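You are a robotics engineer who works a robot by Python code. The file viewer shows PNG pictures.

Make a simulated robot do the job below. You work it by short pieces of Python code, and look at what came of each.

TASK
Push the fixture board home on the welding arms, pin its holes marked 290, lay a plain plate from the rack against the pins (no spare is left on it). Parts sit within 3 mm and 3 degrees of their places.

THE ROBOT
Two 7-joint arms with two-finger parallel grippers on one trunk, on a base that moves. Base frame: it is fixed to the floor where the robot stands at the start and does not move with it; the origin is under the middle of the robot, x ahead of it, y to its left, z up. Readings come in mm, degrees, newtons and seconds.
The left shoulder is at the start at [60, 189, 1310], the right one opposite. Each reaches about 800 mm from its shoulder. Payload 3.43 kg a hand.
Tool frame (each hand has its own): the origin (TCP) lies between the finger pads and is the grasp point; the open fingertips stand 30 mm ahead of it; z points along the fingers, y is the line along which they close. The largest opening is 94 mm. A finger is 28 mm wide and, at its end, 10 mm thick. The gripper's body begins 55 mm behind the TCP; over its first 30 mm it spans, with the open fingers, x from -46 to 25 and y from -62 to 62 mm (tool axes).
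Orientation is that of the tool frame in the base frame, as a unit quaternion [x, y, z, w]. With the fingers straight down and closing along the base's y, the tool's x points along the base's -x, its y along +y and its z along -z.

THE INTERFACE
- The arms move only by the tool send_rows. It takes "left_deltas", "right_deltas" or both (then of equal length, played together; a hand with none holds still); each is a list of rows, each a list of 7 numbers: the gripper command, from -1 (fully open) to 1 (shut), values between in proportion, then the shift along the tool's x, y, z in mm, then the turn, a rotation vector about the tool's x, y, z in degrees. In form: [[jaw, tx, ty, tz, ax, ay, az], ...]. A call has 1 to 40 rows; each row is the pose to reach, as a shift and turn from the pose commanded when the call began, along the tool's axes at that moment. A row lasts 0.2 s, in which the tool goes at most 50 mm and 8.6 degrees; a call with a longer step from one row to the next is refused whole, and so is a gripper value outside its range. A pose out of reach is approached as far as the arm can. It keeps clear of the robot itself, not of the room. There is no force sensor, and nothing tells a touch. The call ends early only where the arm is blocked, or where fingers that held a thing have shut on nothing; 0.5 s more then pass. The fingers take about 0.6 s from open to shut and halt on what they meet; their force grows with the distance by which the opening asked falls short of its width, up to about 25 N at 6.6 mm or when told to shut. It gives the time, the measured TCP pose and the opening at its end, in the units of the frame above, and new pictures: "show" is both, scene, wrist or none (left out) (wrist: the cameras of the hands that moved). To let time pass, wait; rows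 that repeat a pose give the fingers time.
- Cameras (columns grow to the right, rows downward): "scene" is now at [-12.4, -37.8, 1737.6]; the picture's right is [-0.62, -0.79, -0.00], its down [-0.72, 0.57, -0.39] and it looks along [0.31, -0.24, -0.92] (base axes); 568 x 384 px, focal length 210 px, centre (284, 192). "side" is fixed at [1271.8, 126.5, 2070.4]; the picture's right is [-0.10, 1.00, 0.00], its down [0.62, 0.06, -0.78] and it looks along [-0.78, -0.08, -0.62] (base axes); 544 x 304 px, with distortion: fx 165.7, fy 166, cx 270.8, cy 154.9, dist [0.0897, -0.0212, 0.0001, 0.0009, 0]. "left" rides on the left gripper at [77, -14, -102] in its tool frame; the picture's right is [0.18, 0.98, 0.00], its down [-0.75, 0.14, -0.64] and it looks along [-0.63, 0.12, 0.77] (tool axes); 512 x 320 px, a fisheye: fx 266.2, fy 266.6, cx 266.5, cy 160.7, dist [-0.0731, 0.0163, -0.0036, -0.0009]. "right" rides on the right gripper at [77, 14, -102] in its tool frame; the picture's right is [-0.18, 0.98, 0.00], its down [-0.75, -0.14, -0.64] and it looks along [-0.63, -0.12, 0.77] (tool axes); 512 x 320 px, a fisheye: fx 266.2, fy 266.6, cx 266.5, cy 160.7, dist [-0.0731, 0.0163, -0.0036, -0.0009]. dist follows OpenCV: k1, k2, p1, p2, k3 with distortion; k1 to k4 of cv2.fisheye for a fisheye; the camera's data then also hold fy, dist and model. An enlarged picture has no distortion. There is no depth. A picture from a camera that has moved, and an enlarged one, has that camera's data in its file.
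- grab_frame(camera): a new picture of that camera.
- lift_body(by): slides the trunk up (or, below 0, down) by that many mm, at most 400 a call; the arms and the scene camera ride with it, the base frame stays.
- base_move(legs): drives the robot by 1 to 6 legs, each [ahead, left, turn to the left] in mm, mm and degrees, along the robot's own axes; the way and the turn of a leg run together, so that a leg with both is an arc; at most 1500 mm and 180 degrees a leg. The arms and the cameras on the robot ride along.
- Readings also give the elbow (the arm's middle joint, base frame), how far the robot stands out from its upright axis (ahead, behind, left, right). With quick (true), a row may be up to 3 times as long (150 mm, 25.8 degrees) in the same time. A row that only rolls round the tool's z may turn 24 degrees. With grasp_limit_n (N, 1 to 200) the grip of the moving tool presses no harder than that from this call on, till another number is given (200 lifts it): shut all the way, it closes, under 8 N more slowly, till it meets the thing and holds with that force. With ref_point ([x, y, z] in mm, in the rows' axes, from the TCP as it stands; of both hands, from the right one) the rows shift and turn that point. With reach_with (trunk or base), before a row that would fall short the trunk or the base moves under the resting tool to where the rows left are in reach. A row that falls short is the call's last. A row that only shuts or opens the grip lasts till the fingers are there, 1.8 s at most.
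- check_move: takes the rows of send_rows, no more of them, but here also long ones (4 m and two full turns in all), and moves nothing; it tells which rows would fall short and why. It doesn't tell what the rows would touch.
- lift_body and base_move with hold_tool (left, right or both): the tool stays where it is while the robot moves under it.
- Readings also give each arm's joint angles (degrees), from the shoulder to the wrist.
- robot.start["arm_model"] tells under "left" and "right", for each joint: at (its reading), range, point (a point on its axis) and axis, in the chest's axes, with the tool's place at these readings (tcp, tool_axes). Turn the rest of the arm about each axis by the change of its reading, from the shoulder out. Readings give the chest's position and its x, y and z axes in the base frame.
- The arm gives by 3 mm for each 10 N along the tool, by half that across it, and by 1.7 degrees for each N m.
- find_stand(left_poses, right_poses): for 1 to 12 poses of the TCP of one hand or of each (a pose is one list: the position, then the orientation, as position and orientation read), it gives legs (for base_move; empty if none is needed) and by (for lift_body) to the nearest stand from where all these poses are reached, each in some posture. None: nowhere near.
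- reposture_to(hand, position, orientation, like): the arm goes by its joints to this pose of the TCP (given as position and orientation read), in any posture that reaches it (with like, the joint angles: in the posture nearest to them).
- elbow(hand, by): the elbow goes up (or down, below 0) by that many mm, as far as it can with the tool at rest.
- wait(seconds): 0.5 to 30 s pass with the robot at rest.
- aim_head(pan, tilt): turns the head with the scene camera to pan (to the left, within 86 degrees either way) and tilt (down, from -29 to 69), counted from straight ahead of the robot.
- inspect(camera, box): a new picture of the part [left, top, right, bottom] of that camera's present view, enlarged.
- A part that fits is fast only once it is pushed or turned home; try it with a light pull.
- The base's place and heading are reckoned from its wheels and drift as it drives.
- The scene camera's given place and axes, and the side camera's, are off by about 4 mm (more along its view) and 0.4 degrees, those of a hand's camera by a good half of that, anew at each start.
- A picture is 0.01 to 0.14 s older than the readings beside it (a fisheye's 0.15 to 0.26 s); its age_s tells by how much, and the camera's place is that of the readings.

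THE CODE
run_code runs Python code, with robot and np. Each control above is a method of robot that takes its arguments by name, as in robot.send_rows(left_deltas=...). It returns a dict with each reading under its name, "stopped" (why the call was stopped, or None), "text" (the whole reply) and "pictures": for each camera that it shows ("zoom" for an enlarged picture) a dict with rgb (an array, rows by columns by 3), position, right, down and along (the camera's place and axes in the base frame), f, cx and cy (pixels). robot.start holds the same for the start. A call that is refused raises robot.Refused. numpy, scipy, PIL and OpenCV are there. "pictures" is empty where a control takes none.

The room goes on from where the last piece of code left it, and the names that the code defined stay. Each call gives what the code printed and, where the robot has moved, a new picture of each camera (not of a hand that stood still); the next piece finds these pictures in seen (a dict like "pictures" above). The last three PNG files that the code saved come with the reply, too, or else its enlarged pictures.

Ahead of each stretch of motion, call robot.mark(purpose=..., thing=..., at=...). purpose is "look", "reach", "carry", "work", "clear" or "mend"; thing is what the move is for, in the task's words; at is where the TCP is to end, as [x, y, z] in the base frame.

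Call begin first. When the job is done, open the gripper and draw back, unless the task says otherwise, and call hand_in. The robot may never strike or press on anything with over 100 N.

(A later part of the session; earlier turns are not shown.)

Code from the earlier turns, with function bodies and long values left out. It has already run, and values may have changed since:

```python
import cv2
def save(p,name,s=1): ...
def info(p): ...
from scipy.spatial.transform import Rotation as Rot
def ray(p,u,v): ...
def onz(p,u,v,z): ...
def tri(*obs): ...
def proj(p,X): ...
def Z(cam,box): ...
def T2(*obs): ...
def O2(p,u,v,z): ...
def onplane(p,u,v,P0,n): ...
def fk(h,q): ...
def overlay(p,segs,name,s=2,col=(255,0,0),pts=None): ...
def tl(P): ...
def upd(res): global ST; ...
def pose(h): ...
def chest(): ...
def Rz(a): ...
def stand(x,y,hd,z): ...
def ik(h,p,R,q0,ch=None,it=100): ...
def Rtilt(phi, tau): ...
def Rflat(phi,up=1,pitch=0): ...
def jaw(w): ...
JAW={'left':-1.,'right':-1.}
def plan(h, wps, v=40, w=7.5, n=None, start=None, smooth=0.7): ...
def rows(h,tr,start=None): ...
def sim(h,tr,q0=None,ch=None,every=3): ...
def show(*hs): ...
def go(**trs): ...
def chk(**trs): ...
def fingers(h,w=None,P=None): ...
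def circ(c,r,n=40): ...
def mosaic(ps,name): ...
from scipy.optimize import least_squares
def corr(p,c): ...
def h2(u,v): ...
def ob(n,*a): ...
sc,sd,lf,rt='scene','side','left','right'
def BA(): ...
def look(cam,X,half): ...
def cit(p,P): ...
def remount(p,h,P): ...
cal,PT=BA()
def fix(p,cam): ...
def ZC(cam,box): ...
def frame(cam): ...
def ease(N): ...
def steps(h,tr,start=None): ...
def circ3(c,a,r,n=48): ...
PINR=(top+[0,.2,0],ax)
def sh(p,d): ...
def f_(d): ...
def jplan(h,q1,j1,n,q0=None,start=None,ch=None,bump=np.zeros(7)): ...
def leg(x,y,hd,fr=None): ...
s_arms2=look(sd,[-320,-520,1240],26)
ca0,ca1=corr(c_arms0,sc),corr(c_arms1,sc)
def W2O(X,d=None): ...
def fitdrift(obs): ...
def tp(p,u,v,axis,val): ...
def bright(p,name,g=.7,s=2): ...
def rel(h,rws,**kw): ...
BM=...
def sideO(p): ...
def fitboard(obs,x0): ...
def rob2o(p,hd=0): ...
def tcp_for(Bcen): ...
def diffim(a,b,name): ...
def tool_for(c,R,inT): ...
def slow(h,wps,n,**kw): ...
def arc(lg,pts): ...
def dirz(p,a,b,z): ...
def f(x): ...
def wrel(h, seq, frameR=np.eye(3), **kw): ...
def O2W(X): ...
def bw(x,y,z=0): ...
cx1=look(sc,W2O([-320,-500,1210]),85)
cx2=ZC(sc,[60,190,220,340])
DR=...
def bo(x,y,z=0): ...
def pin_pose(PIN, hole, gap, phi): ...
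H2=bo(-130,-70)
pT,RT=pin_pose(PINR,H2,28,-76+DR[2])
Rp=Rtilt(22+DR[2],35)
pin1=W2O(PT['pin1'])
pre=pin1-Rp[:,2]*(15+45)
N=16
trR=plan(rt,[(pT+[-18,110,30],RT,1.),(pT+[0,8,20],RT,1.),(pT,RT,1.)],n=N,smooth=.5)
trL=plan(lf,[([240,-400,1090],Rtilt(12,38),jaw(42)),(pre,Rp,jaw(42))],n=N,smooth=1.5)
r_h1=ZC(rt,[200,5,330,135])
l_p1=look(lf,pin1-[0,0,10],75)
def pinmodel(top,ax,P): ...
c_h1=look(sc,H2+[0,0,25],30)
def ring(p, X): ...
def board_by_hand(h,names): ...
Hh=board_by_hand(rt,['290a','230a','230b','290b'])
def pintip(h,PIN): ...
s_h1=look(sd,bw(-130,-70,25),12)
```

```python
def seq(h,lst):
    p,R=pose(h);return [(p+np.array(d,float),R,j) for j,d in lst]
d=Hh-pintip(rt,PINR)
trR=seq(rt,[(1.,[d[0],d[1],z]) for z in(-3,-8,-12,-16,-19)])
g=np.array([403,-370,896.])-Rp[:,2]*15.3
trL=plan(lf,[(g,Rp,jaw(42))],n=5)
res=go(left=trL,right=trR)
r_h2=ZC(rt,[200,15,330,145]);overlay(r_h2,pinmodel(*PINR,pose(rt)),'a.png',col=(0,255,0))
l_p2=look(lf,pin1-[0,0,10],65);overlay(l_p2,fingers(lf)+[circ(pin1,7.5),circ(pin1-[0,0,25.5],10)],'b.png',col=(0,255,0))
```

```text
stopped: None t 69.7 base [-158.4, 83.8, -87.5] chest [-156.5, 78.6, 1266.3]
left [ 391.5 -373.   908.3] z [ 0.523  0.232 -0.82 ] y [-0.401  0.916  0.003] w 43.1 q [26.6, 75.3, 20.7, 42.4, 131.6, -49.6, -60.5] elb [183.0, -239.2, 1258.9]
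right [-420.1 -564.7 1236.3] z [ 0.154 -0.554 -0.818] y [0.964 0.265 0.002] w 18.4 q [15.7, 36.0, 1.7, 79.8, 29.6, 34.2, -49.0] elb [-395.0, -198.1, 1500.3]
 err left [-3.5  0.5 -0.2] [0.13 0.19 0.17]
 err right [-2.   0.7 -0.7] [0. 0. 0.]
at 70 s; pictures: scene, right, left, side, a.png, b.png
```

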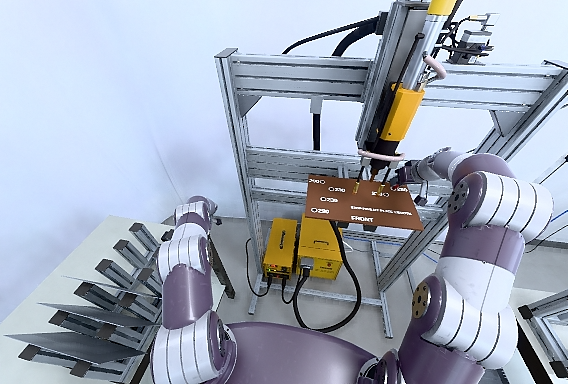

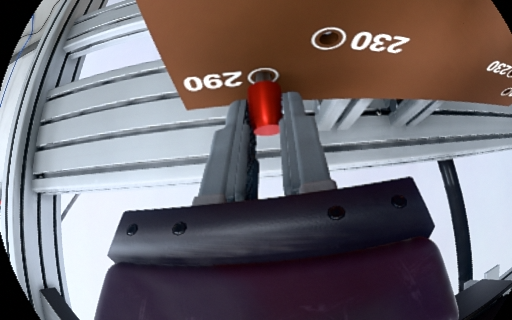

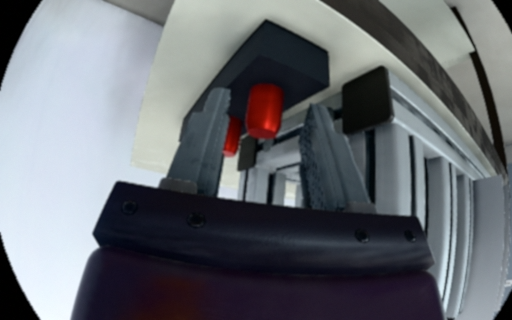

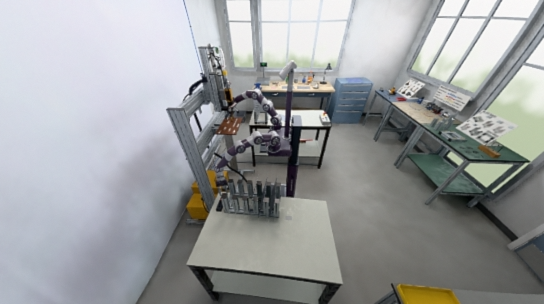

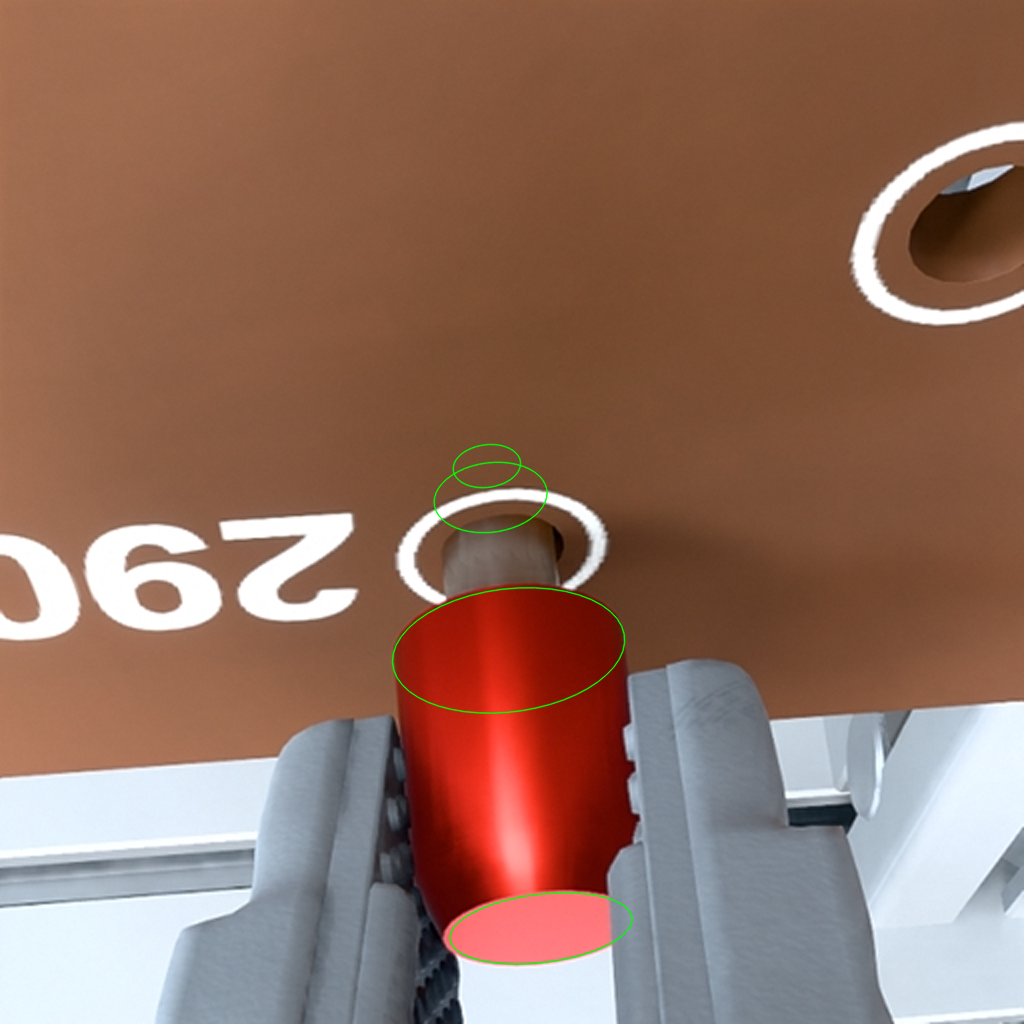

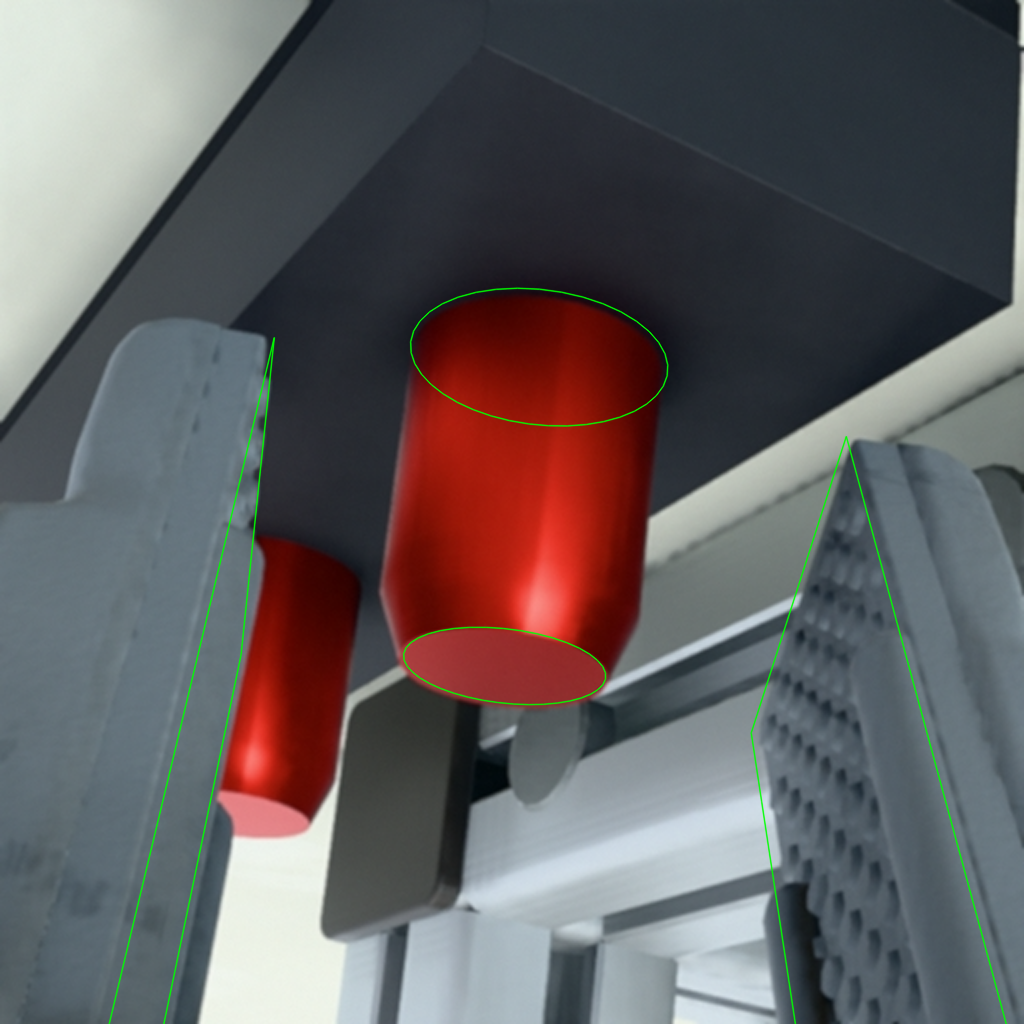

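```python
Hn=board_by_hand(rt,['230a','230b','290b']);gap=(pintip(rt,PINR)[2]+18.8-Hn[2]);print('gap',gap)
pm=O2(l_p2,503,666,896);g=pm-Rp[:,2]*15.3;print(pm,g-pose(lf)[0])
e=float(np.clip(gap,8.8,10.5))+.4
trR=seq(rt,[(1.,[.3,0,-z]) for z in(4,8,e,e)])
pl_,Rl_=pose(lf)
trL=[((pl_+g)/2,Rl_,jaw(34)),(g,Rl_,jaw(30)),(g,Rl_,jaw(27)),(g,Rl_,1.)]
res=go(left=trL,right=trR)
r_h3=ZC(rt,[200,25,330,155]);overlay(r_h3,pinmodel(*PINR,pose(rt))[:2],'a.png',col=(0,255,0))
PL2=pose(lf);l_p3=look(lf,pin1-[0,0,10],65);overlay(l_p3,fingers(lf)+[circ(pin1,7.5),circ(pin1-[0,0,25.5],10)],'b.png',col=(0,255,0))
```

```text
230a [-0.8 -1.4  0. ] 227 8.4
230b out
290b [-4.7 -1.4  0. ] 223 8.3
shift [-0.01 -2.81 -1.32  0.    0.04 -0.11] sd [0.49 0.87 0.81 0.25 0.16 0.16] res [-0.   0.   0.   0.   0.   0.2 -0.4 -0.  -0.9 -0.4]
gap 10.618773300345993
[ 402.4 -370.   896. ] [ 2.8508091  -0.49625203  0.23302628]
stopped: None t 71.2 base [-158.4, 83.8, -87.5] chest [-157.2, 79.1, 1267.0]
left [ 394.6 -374.1  907.8] z [ 0.522  0.231 -0.821] y [-0.404  0.915  0.   ] w 18.7 q [26.8, 75.6, 20.3, 42.1, 131.8, -49.5, -60.8] elb [184.1, -239.6, 1256.7]
right [-418.9 -564.1 1226. ] z [ 0.155 -0.555 -0.818] y [0.964 0.265 0.003] w 18.6 q [15.7, 36.4, 2.6, 80.2, 30.8, 32.8, -50.4] elb [-390.9, -199.8, 1493.0]
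 err left [ 0.2 -0.6 -0.7] [-0.17 -0.04  0.18]
 err right [0.9 0.6 0.6] [-0.07 -0.09  0.02]
at 71 s; pictures: scene, right, left, side, a.png, b.png
```

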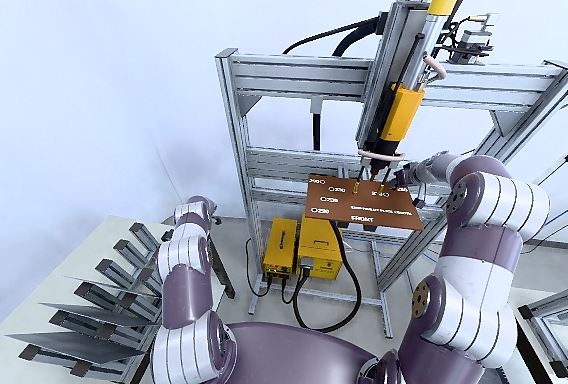

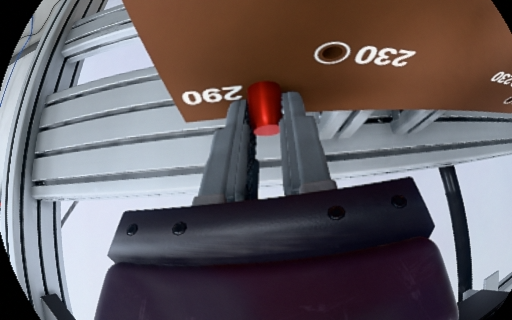

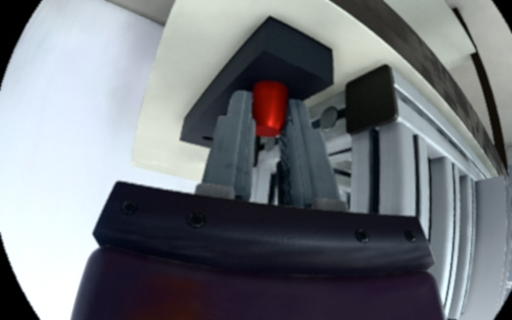

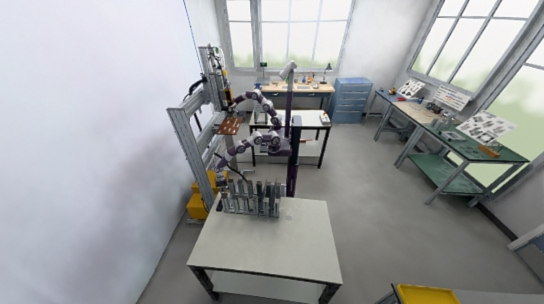

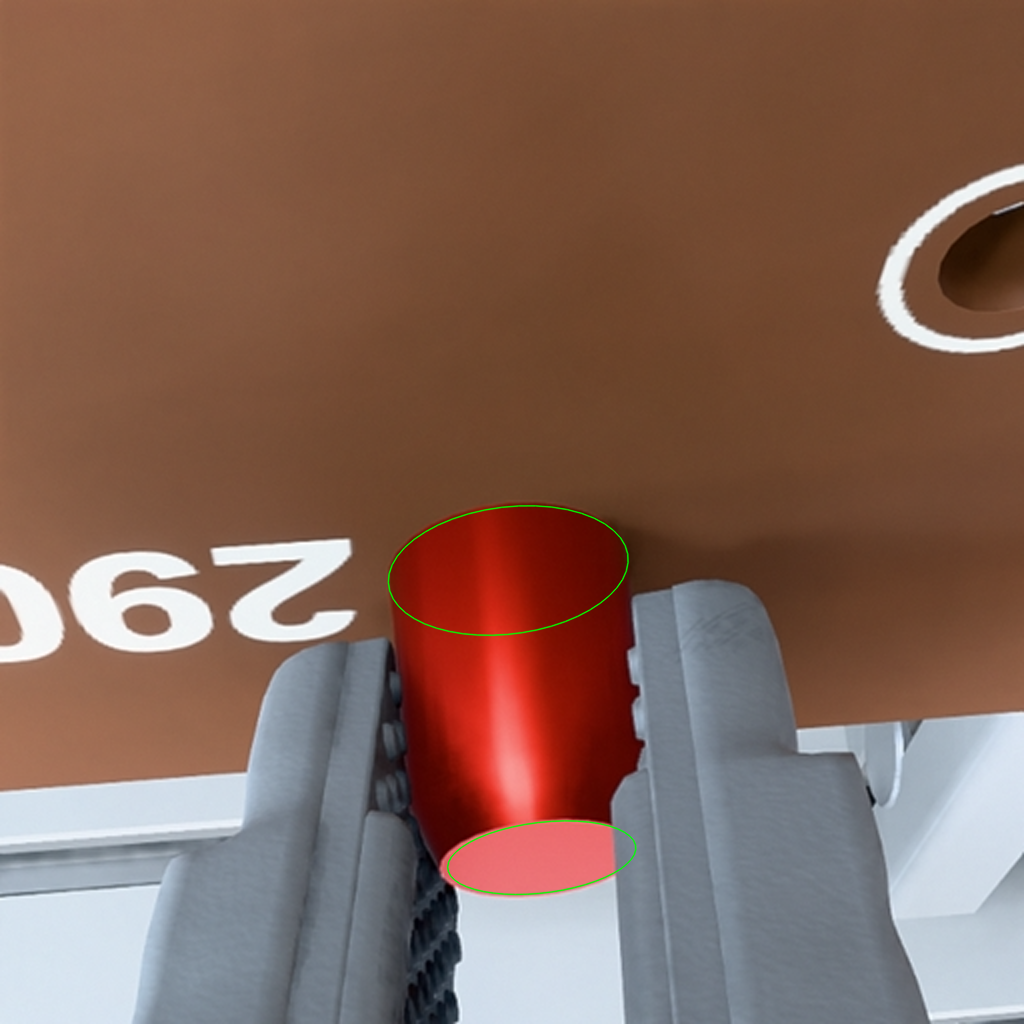

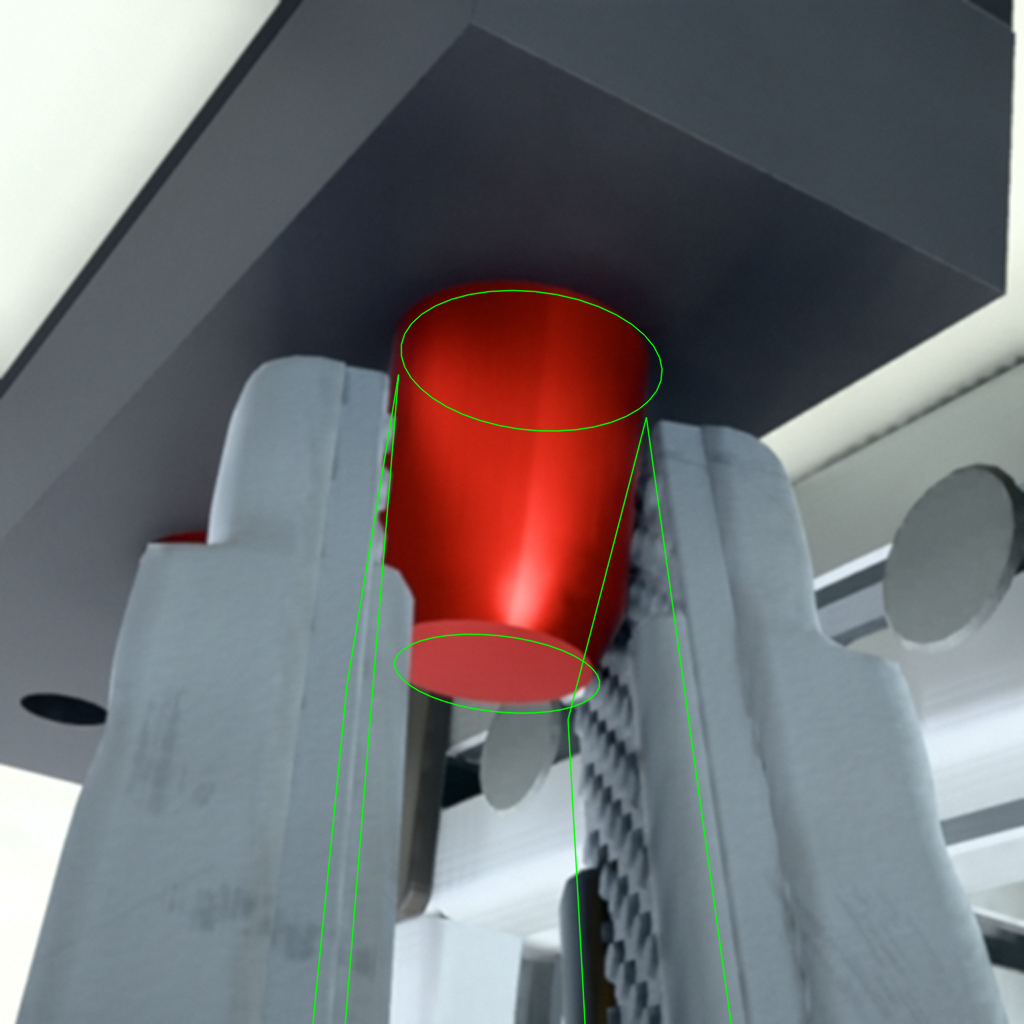

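```python
print('hose +x',T2((ca1,538,208),(s_arms2,612,38)))
PINL=(PL2[1].T@(O2(l_p3,494,661,896)-PL2[0]),PL2[1].T@[0,0,-1.]);print(PINL)
H1=bo(130,-70);print(H1)
for phi in(-92,-96,-100):
    pT,RT=pin_pose(PINL,H1,28,phi+DR[2]);pl_,Rl_=pose(lf)
    trL=[(pl_+[0,0,z],Rl_,1.) for z in(5,16,32)]
    trL+=plan(lf,[(pl_+[-25,-12,85],Rl_,1.),([250,-430,1140],Rtilt(-12,35),1.),([0,-480,1300],Rtilt(-68,35),1.),(pT+[25,8,32],RT,1.),(pT,RT,1.)],start=trL[-1][:2],smooth=.8,v=44)
    print(phi,steps(lf,trL));sim(lf,trL+[(pT-[0,0,29],RT,1.)],every=3 if phi==-96 else 50);chk(left=trL+[(pT-[0,0,29],RT,1.)])
```

```text
hose +x (array([-256.9, -438.6, 1411.5]), [1.6, 1.6])
(array([ 1.49095796,  0.12236981, 13.33911804]), array([ 0.57126186, -0.00037368,  0.82076778]))
[-157.66593787 -551.75449954 1188.62398474]
-92 (23, np.float64(41.4), np.float64(7.2))
0 [ 395. -374.  913.] [ 27.  75.  20.  42. 132. -50. -61.] err 0.0 elb [ 186. -240. 1258.] wr [ 287. -421. 1081.]
23 [-158. -545. 1225.] [ -25.   36.   12.   67.  157.  -35. -143.] err 0.0 elb [ -56. -188. 1475.] wr [-157. -428. 1393.]
every row is in reach
-96 (23, np.float64(41.3), np.float64(7.3))
0 [ 395. -374.  913.] [ 27.  75.  20.  42. 132. -50. -61.] err 0.0 elb [ 186. -240. 1258.] wr [ 287. -421. 1081.]
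3 [ 385. -378.  958.] [ 26.  66.  22.  48. 133. -51. -61.] err 0.0 elb [ 179. -240. 1301.] wr [ 278. -425. 1126.]
6 [ 319. -405. 1055.] [ 18.  44.  28.  65. 130. -47. -65.] err 0.0 elb [ 130. -226. 1398.] wr [ 203. -422. 1223.]
9 [ 243. -430. 1141.] [ 10.  27.  29.  78. 129. -42. -78.] err 0.0 elb [  82. -188. 1470.] wr [ 128. -404. 1309.]
12 [ 148. -450. 1205.] [ -0.  17.  26.  86. 133. -39. -93.] err 0.0 elb [  42. -149. 1513.] wr [  51. -383. 1373.]
15 [  51. -470. 1267.] [ -10.   13.   19.   87.  143.  -39. -115.] err 0.0 elb [  17. -121. 1537.] wr [ -14. -372. 1435.]
18 [ -52. -503. 1294.] [ -17.   19.   13.   80.  155.  -38. -138.] err 0.0 elb [  -8. -133. 1532.] wr [ -76. -388. 1462.]
21 [-146. -541. 1264.] [ -24.   43.  -12.   81.  162.  -36. -151.] err 1.6 elb [ -44. -177. 1500.] wr [-140. -423. 1431.]
22 [-157. -545. 1254.] [ -25.   45.  -12.   79.  162.  -35. -151.] err 1.1 elb [ -50. -184. 1492.] wr [-149. -428. 1421.]
23 [-157. -545. 1225.] [ -24.   46.  -11.   81.  160.  -31. -149.] err 0.0 elb [ -52. -190. 1485.] wr [-148. -429. 1393.]
every row is in reach
-100 (23, np.float64(42.4), np.float64(7.5))
0 [ 395. -374.  913.] [ 27.  75.  20.  42. 132. -50. -61.] err 0.0 elb [ 186. -240. 1258.] wr [ 287. -421. 1081.]
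20 [-122. -533. 1280.] [ -22.   41.  -17.   88.  162.  -34. -153.] err 7.2 elb [ -31. -162. 1516.] wr [-118. -411. 1444.]
21 [-146. -541. 1264.] [ -24.   45.  -17.   85.  162.  -33. -154.] err 8.3 elb [ -42. -174. 1503.] wr [-137. -419. 1428.]
22 [-157. -545. 1254.] [ -24.   47.  -17.   84.  162.  -32. -154.] err 7.7 elb [ -48. -181. 1496.] wr [-146. -423. 1418.]
23 [-157. -545. 1225.] [ -24.   47.  -12.   84.  162.  -29. -154.] err 4.2 elb [ -50. -189. 1487.] wr [-143. -426. 1391.]
left hand would fall short: row 21, 22, 23, 24 (row 21: joint 5 at its end (1 is at the shoulder); short by 15.0 mm and 3.0 degrees; another posture of the arm reaches the last pose; with reach_with the robot looks for a place from which the rows are in reach)
at 71 s; pictures: scene, side
```

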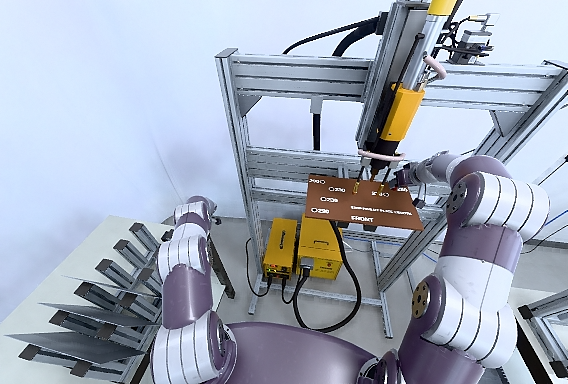

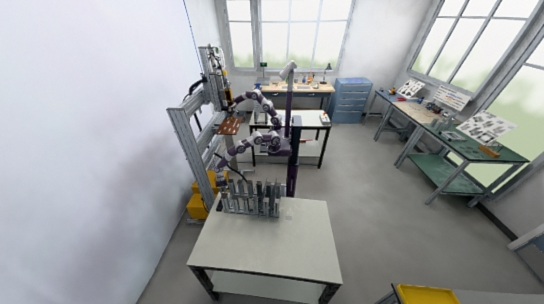

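```python
PINL=(np.array([.4,.1,14.2]),PINL[1])
def pin_carry(PIN,H,phi):
    pT,RT=pin_pose(PIN,H,28,phi+DR[2]);pl_,Rl_=pose(lf)
    trL=[(pl_+[0,0,z],Rl_,1.) for z in(5,16,32)]
    trL+=plan(lf,[(pl_+[-25,-12,85],Rl_,1.),([250,-430,1140],Rtilt(-12,35),1.),([10,(pT[1]-430)/2,1295],Rtilt(-62,35),1.),(pT+[25,4,30],RT,1.),(pT,RT,1.)],start=trL[-1][:2],smooth=.8,v=44)
    return trL
trL=pin_carry(PINL,H1,-93)
pr,Rr=pose(rt);j=jaw(42);JAW[rt]=j
trR=[(pr,Rr,j)]*3
trR+=plan(rt,[(pr-Rr[:,2]*45+[0,0,10],Rr,j),(pr+[-75,170,70],Rtilt(-90,35),j),([-620,-200,1290],Rtilt(-125,35),j)],start=(pr,Rr),n=len(trL)-3,smooth=.7)
print(steps(rt,trR));sim(rt,trR,every=4);chk(left=trL,right=trR)
robot.mark(purpose='carry',thing='pin',at=(trL[-1][0]-[0,0,28]).round().tolist())
res=go(left=trL,right=trR)
l_h1=ZC(lf,[205,15,335,145]);overlay(l_h1,pinmodel(*PINL,pose(lf))+[circ(H1,5.3),circ(H1,8.5)],'a.png',col=(0,255,0))
s_h2=look(sd,bw(130,-70,25),12);overlay(sideO(s_h2),pinmodel(*PINL,pose(lf))+[circ(H1,8.5)],'b.png',col=(0,255,0))
cx3=look(sc,W2O([-320,-500,1210]),75);overlay(cx3,pinmodel(*PINL,pose(lf))+[circ(H2,10),circ(H2+[0,0,25.5],7.5)]+[circ(bo(*BM[n]),8.5) for n in('290b','290c','230a','230b','230c')],'c.png',col=(0,255,0))
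```

```text
(22, np.float64(25.2), np.float64(3.8))
0 [-419. -564. 1226.] [ 16.  37.   3.  80.  31.  33. -51.] err 0.0 elb [-393. -204. 1496.] wr [-451. -450. 1394.]
4 [-425. -544. 1255.] [ 17.  32.   2.  83.  30.  35. -50.] err 0.0 elb [-392. -182. 1516.] wr [-456. -430. 1423.]
8 [-462. -463. 1285.] [ 23.  16.   4. 100.  31.  32. -50.] err 0.0 elb [-388. -110. 1557.] wr [-477. -346. 1453.]
12 [-508. -374. 1295.] [ 33.   2.   6. 114.  32.  29. -51.] err 0.0 elb [-374.  -44. 1578.] wr [-500. -256. 1463.]
16 [-562. -289. 1293.] [ 46.  -6.   7. 123.  32.  27. -50.] err 0.0 elb [-355.   -2. 1584.] wr [-524. -178. 1461.]
20 [-614. -208. 1290.] [ 62. -10.   7. 128.  34.  27. -53.] err 0.0 elb [-341.   12. 1584.] wr [-550. -110. 1458.]
21 [-620. -200. 1290.] [ 64. -10.   8. 128.  34.  27. -53.] err 0.0 elb [-340.   12. 1584.] wr [-553. -104. 1458.]
every row is in reach
stopped: None t 77.0 base [-158.4, 83.8, -87.5] chest [-158.6, 81.9, 1266.8]
left [-159.  -540.8 1251. ] z [-0.016 -0.569 -0.822] y [ 0.999 -0.034  0.005] w 18.7 q [-25.1, 33.9, 11.3, 66.1, 160.3, -37.4, -147.0] elb [-52.1, -177.6, 1487.7]
right [-618.8 -201.3 1288.6] z [-0.322 -0.472 -0.821] y [ 0.822 -0.569  0.005] w 42.7 q [63.1, -11.2, 8.3, 127.5, 33.5, 27.3, -51.9] elb [-342.5, 15.0, 1583.2]
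 err left [-1.4  3.2 -2.8] [ 0.12 -0.25 -0.43]
 err right [ 1.2 -1.3 -1.4] [-0.04 -0.32  0.31]
at 77 s; pictures: scene, right, left, side, a.png, b.png, c.png
```

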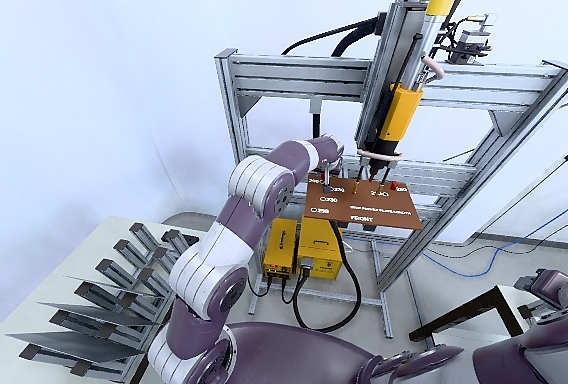

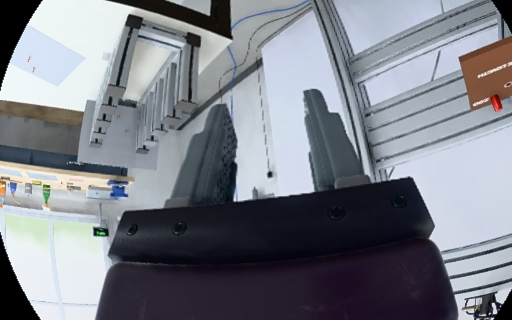

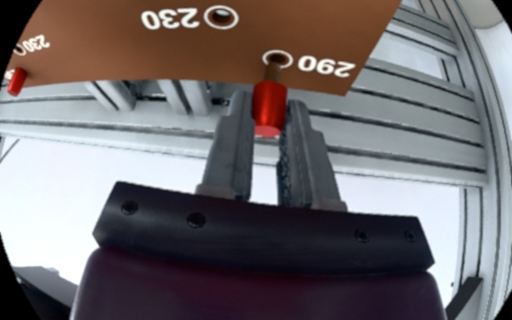

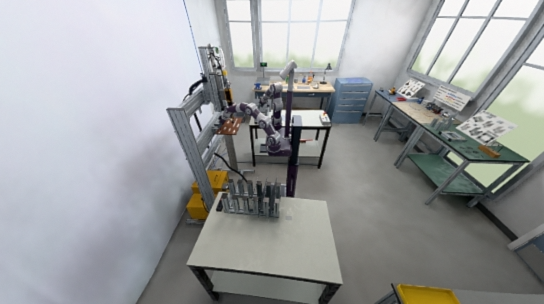

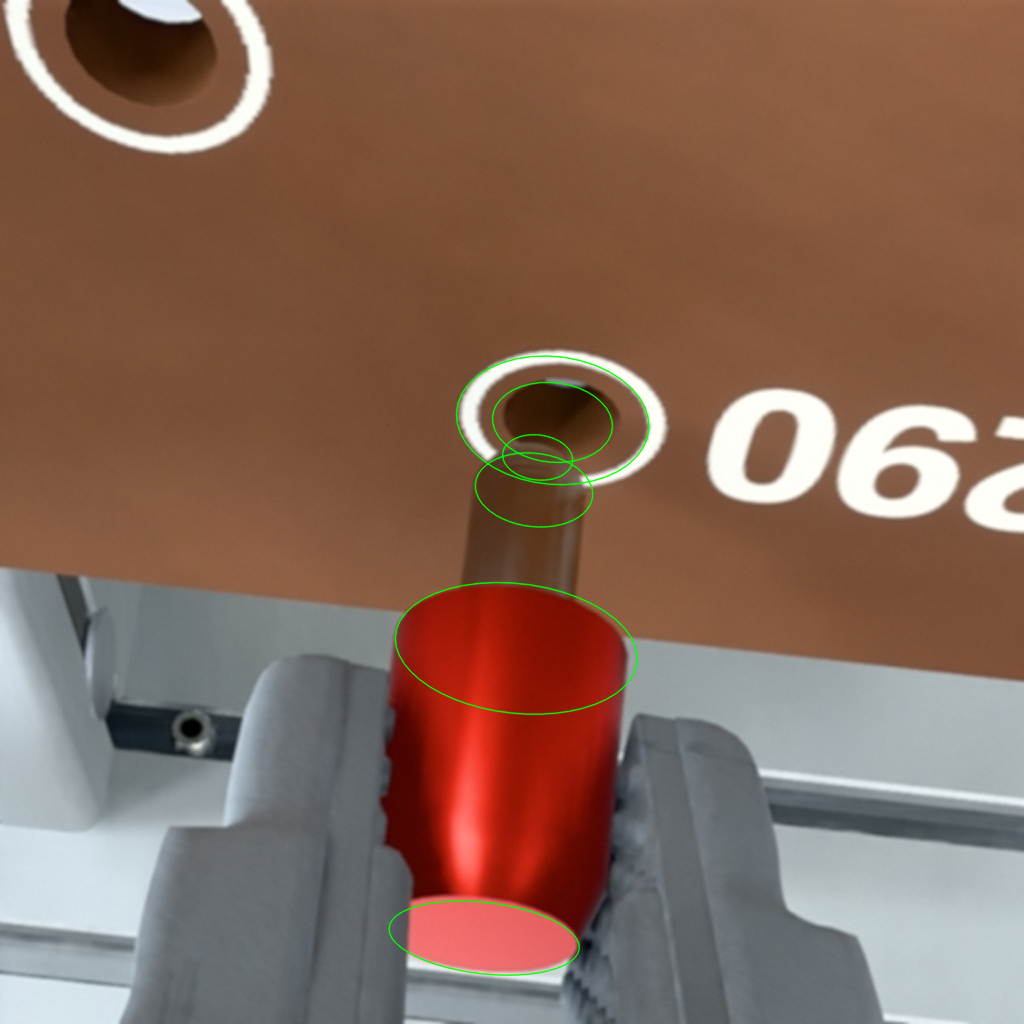

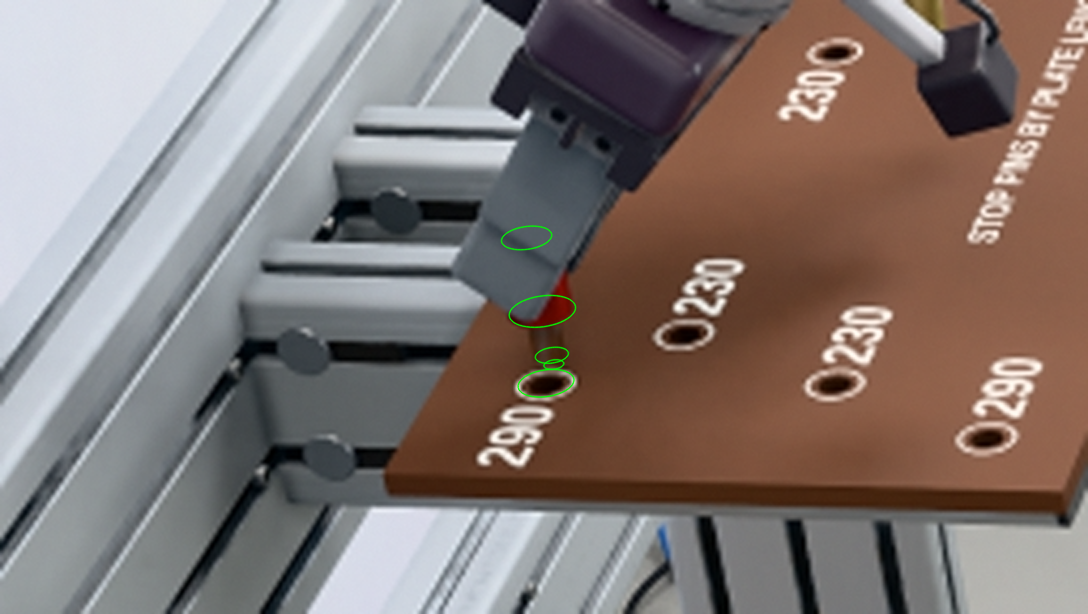

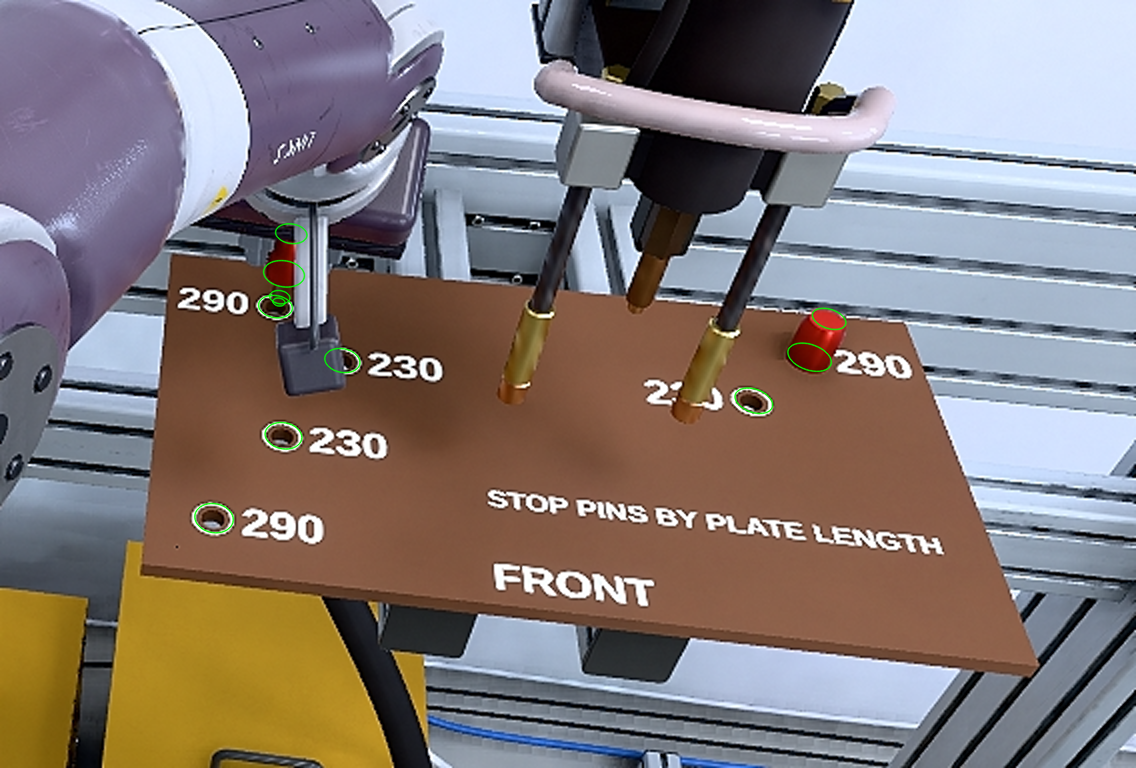

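```python
def fitpin(p,PIN,topc,rim_top,rim_l,rim_r,sh_l,sh_r,tip_top):
    P=p['P']
    def mk(x): return PIN[0]+x[:3],Rot.from_rotvec(np.radians([x[3]*.82,x[4],-x[3]*.57])).as_matrix()@PIN[1]
    def f(x):
        c=[(proj(p,k)+.25)*2 for k in pinmodel(*mk(x),P)]
        return np.r_[(c[0].max(0)+c[0].min(0))/2-topc,c[1][:,1].min()-rim_top,c[1][:,0].min()-rim_l,c[1][:,0].max()-rim_r,c[2][:,0].min()-sh_l,c[2][:,0].max()-sh_r,c[3][:,1].min()-tip_top,x[:3]*1.2,x[3:]*.5]
    s=least_squares(f,np.zeros(5),diff_step=None,x_scale=1.0);print('pin',s.x.round(2),s.fun.round(1));return mk(s.x)
PINL1=fitpin(l_h1,PINL,(484,934),584,392,629,472,585,443)
Hh=board_by_hand(lf,['290b','230b'])
print('hole - tip',(Hh-pintip(lf,PINL1)).round(2),'axis',(pose(lf)[1]@PINL1[1]).round(3))
overlay(l_h1,pinmodel(*PINL1,pose(lf))+[circ(Hh,5.3),circ(Hh,8.5)],'a.png',col=(0,255,0))
so=sideO(s_h2);uv=proj(so,H1)[0].round().astype(int);q=dict(so);q['rgb']=so['rgb'][uv[1]-70:uv[1]+20,uv[0]-50:uv[0]+50].copy();q['cx']-=uv[0]-50;q['cy']-=uv[1]-70
overlay(q,pinmodel(*PINL1,pose(lf))[1:]+[circ(Hh,8.5)],'b.png',s=9,col=(0,255,0))
```

```text
pin [-0.56  0.06  1.35  0.32 -1.5 ] [-1.  -0.  -0.1  0.5  2.2 -2.1  0.4  0.1 -0.7  0.1  1.6  0.2 -0.7]
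290b [0.9 0.4 0. ] 196 8.2
230b [ 1.7 -0.5  0. ] 235 8.2
shift [ 1.19 -2.58 -2.31  0.04  0.04  0.02] sd [0.1  0.71 0.58 0.24 0.24 0.22] res [ 0.   0.2 -0.1 -0.4  0.1  0.2  0.1  0.4 -0.9 -0.8]
hole - tip [ 2.7  -3.49 -7.71] axis [-0.002 -0.024 -1.   ]
at 77 s; pictures: a.png, b.png
```

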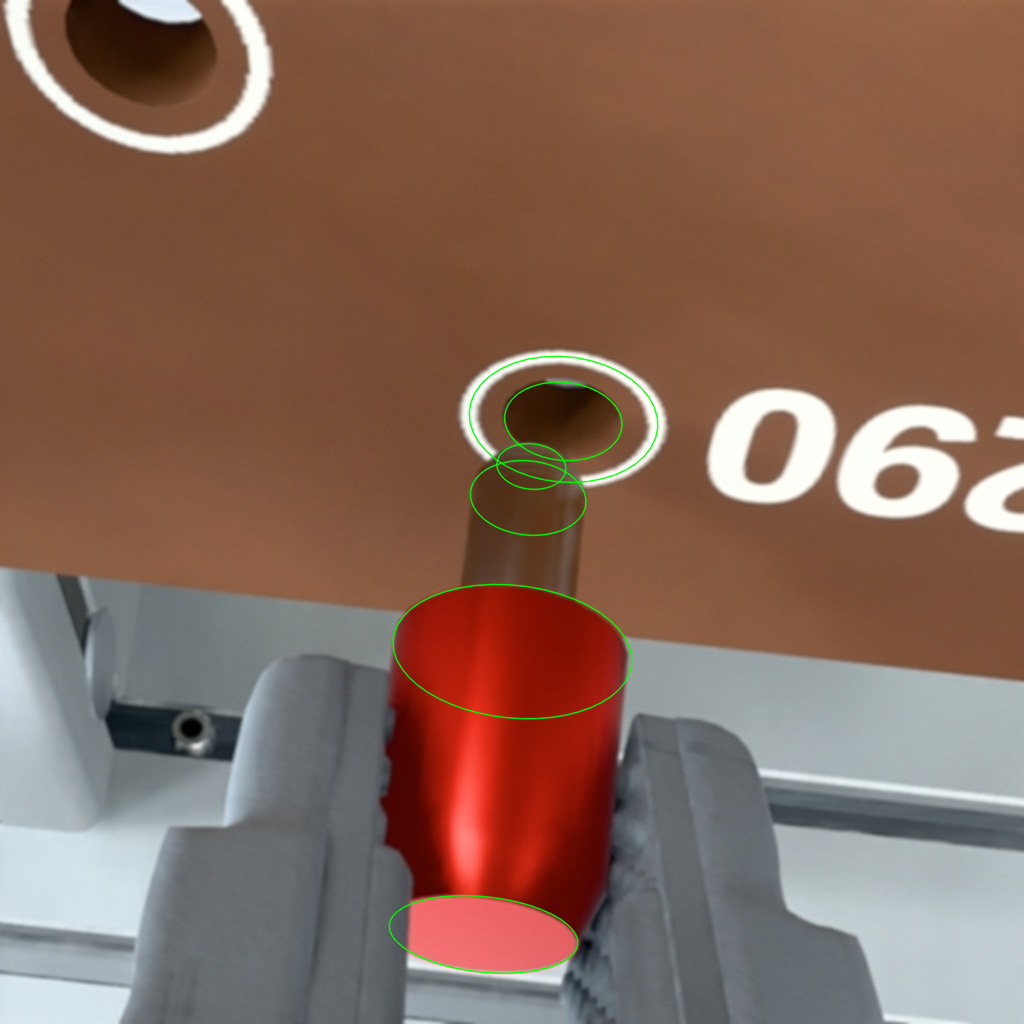

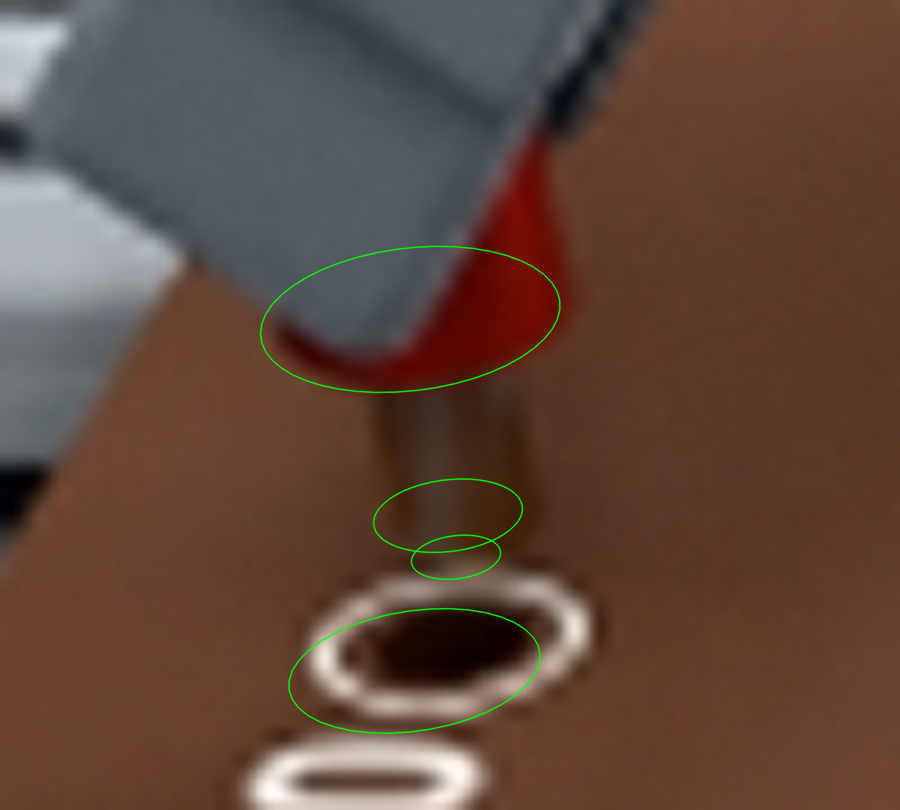

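```python
def tipmove(PIN,ds,upright=True):
    p,R=pose(lf);tv=PIN[0]+PIN[1]*44.3;t0=p+R@tv
    R1=Rot.from_rotvec(np.cross(R@PIN[1],[0,0,-1])).as_matrix()@R if upright else R
    return [(t0+np.array(d,float)-R1@tv,R1,1.) for d in ds]
res=go(left=tipmove(PINL1,[[2.2,-2.2,-2],[2.7,-2.7,-5.5]]))
def crop(p,X,w,h,dy=0):
    uv=proj(p,X)[0].round().astype(int);x0=uv[0]-w//2;y0=uv[1]-h//2+dy;q=dict(p);q['rgb']=p['rgb'][y0:y0+h,x0:x0+w].copy();q['cx']-=x0;q['cy']-=y0;return q
def pincheck(PIN,H):
    p=ZC(lf,[205,15,335,145]);t=pintip(lf,PIN)
    overlay(p,pinmodel(*PIN,pose(lf)),'a.png',col=(0,255,0))
    so=sideO(look(sd,O2W(H)+[0,0,25],12));overlay(crop(so,H,100,90,-25),pinmodel(*PIN,pose(lf))[1:]+[circ(H,8.5)],'b.png',s=9,col=(0,255,0))
    u,sc_,r0=ring(p,H);print('ring',round(sc_),r0,[(onz(p,*u,t[2]-g)-t).round(2) for g in(0,2,4,8)]);return p
l_h2=pincheck(PINL1,H1)
```

```text
stopped: None t 77.9 base [-158.4, 83.8, -87.5] chest [-158.9, 81.6, 1266.8]
left [-154.5 -544.6 1247. ] z [-0.018 -0.556 -0.831] y [ 1.    -0.031 -0.001] w 18.7 q [-24.4, 35.3, 10.7, 64.8, 162.1, -38.4, -149.0] elb [-49.7, -183.2, 1484.9]
 err left [1.9 0.3 1.3] [-0.44  0.4   0.17]
ring 187 8.299999999999999 [array([-0.65,  3.05,  0.  ]), array([-0.46,  0.51, -2.  ]), array([-0.27, -2.04, -4.  ]), array([ 0.11, -7.12, -8.  ])]
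at 78 s; pictures: scene, left, side, a.png, b.png
```

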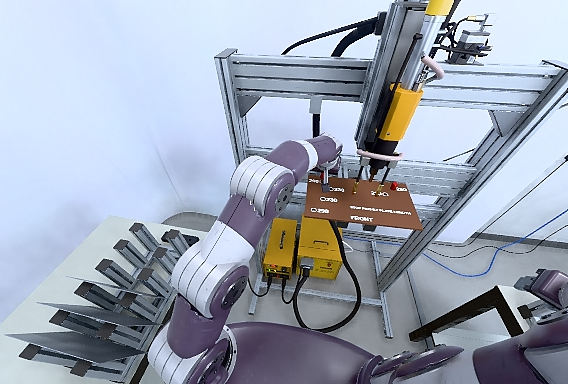

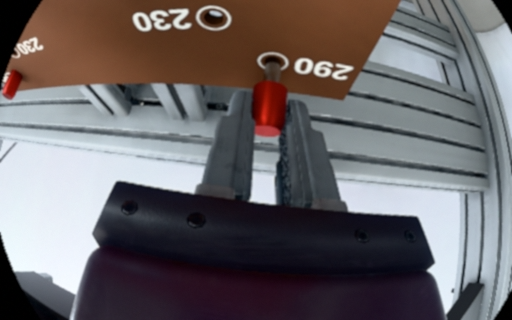

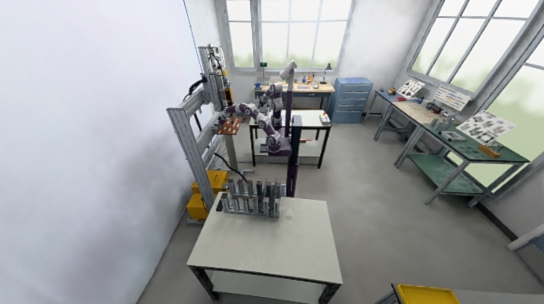

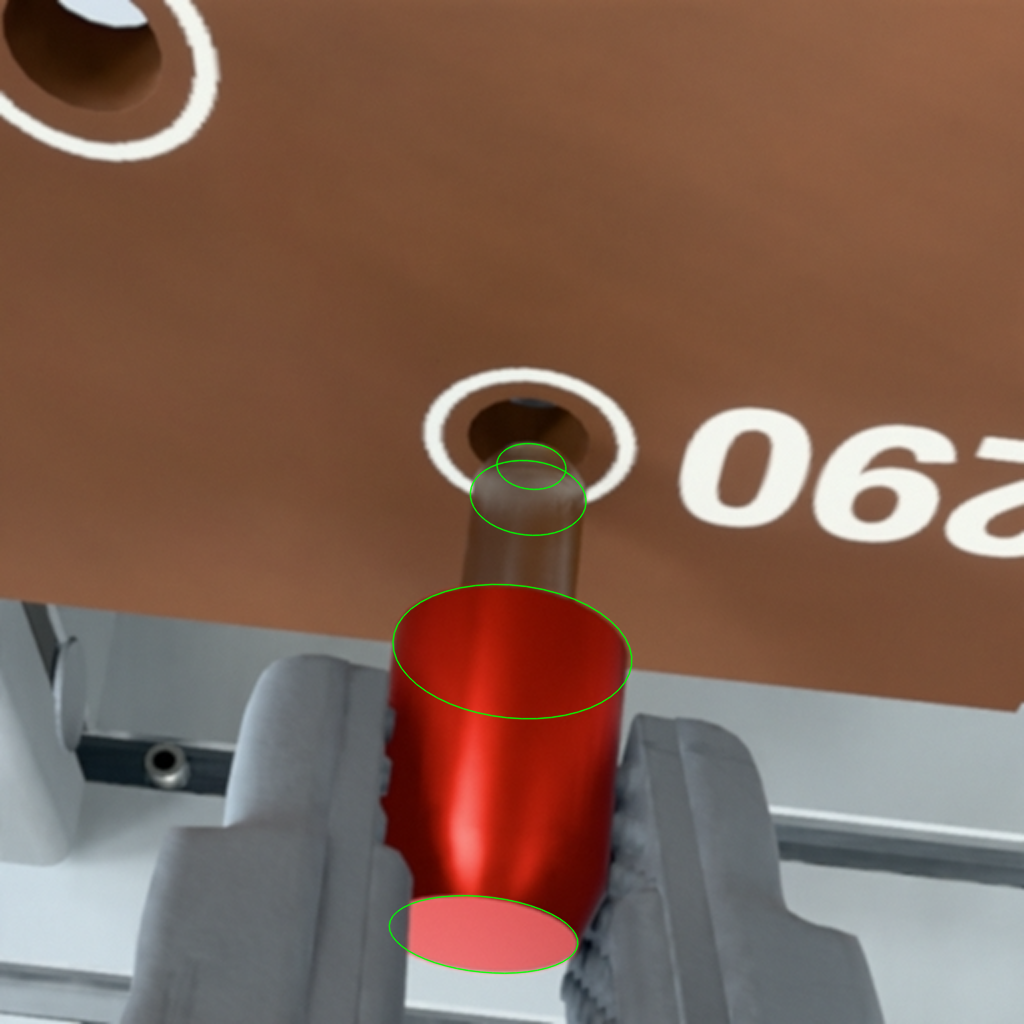

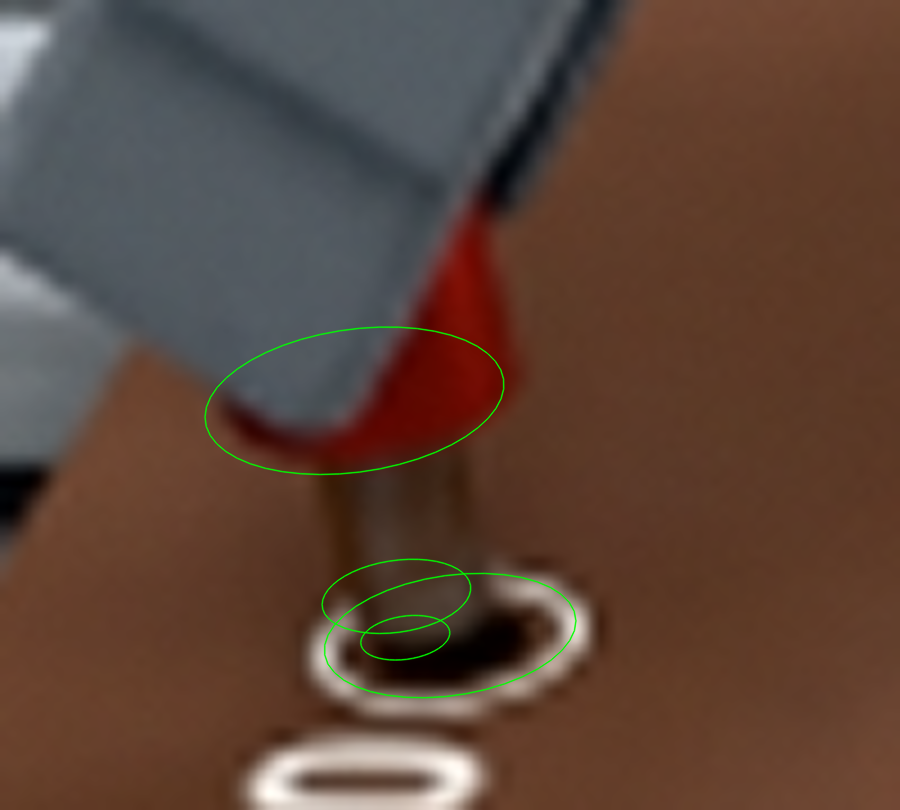

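```python
res=go(left=tipmove(PINL1,[[-.5,.9,-z] for z in(2,6,11,16,19.5,21)],upright=False))
l_h3=ZC(lf,[205,15,335,145]);overlay(l_h3,pinmodel(*PINL1,pose(lf))[:2],'a.png',col=(0,255,0))
sw6=look(sd,[-320,-500,1210],32);overlay(sideO(sw6),[circ(bo(*BM[n]),8.5) for n in('290c','230a','230b','230c')]+[circ(H1,10)],'b.png',col=(0,255,0))
```

```text
stopped: None t 79.4 base [-158.4, 83.8, -87.5] chest [-159.4, 82.4, 1267.7]
left [-156.7 -544.4 1227. ] z [-0.015 -0.557 -0.83 ] y [ 0.999 -0.034  0.004] w 18.7 q [-24.5, 35.7, 12.4, 66.1, 160.5, -35.2, -147.1] elb [-55.0, -186.7, 1478.3]
 err left [-1.7 -0.7  1. ] [-0.11 -0.3  -0.16]
at 79 s; pictures: scene, left, side, a.png, b.png
```

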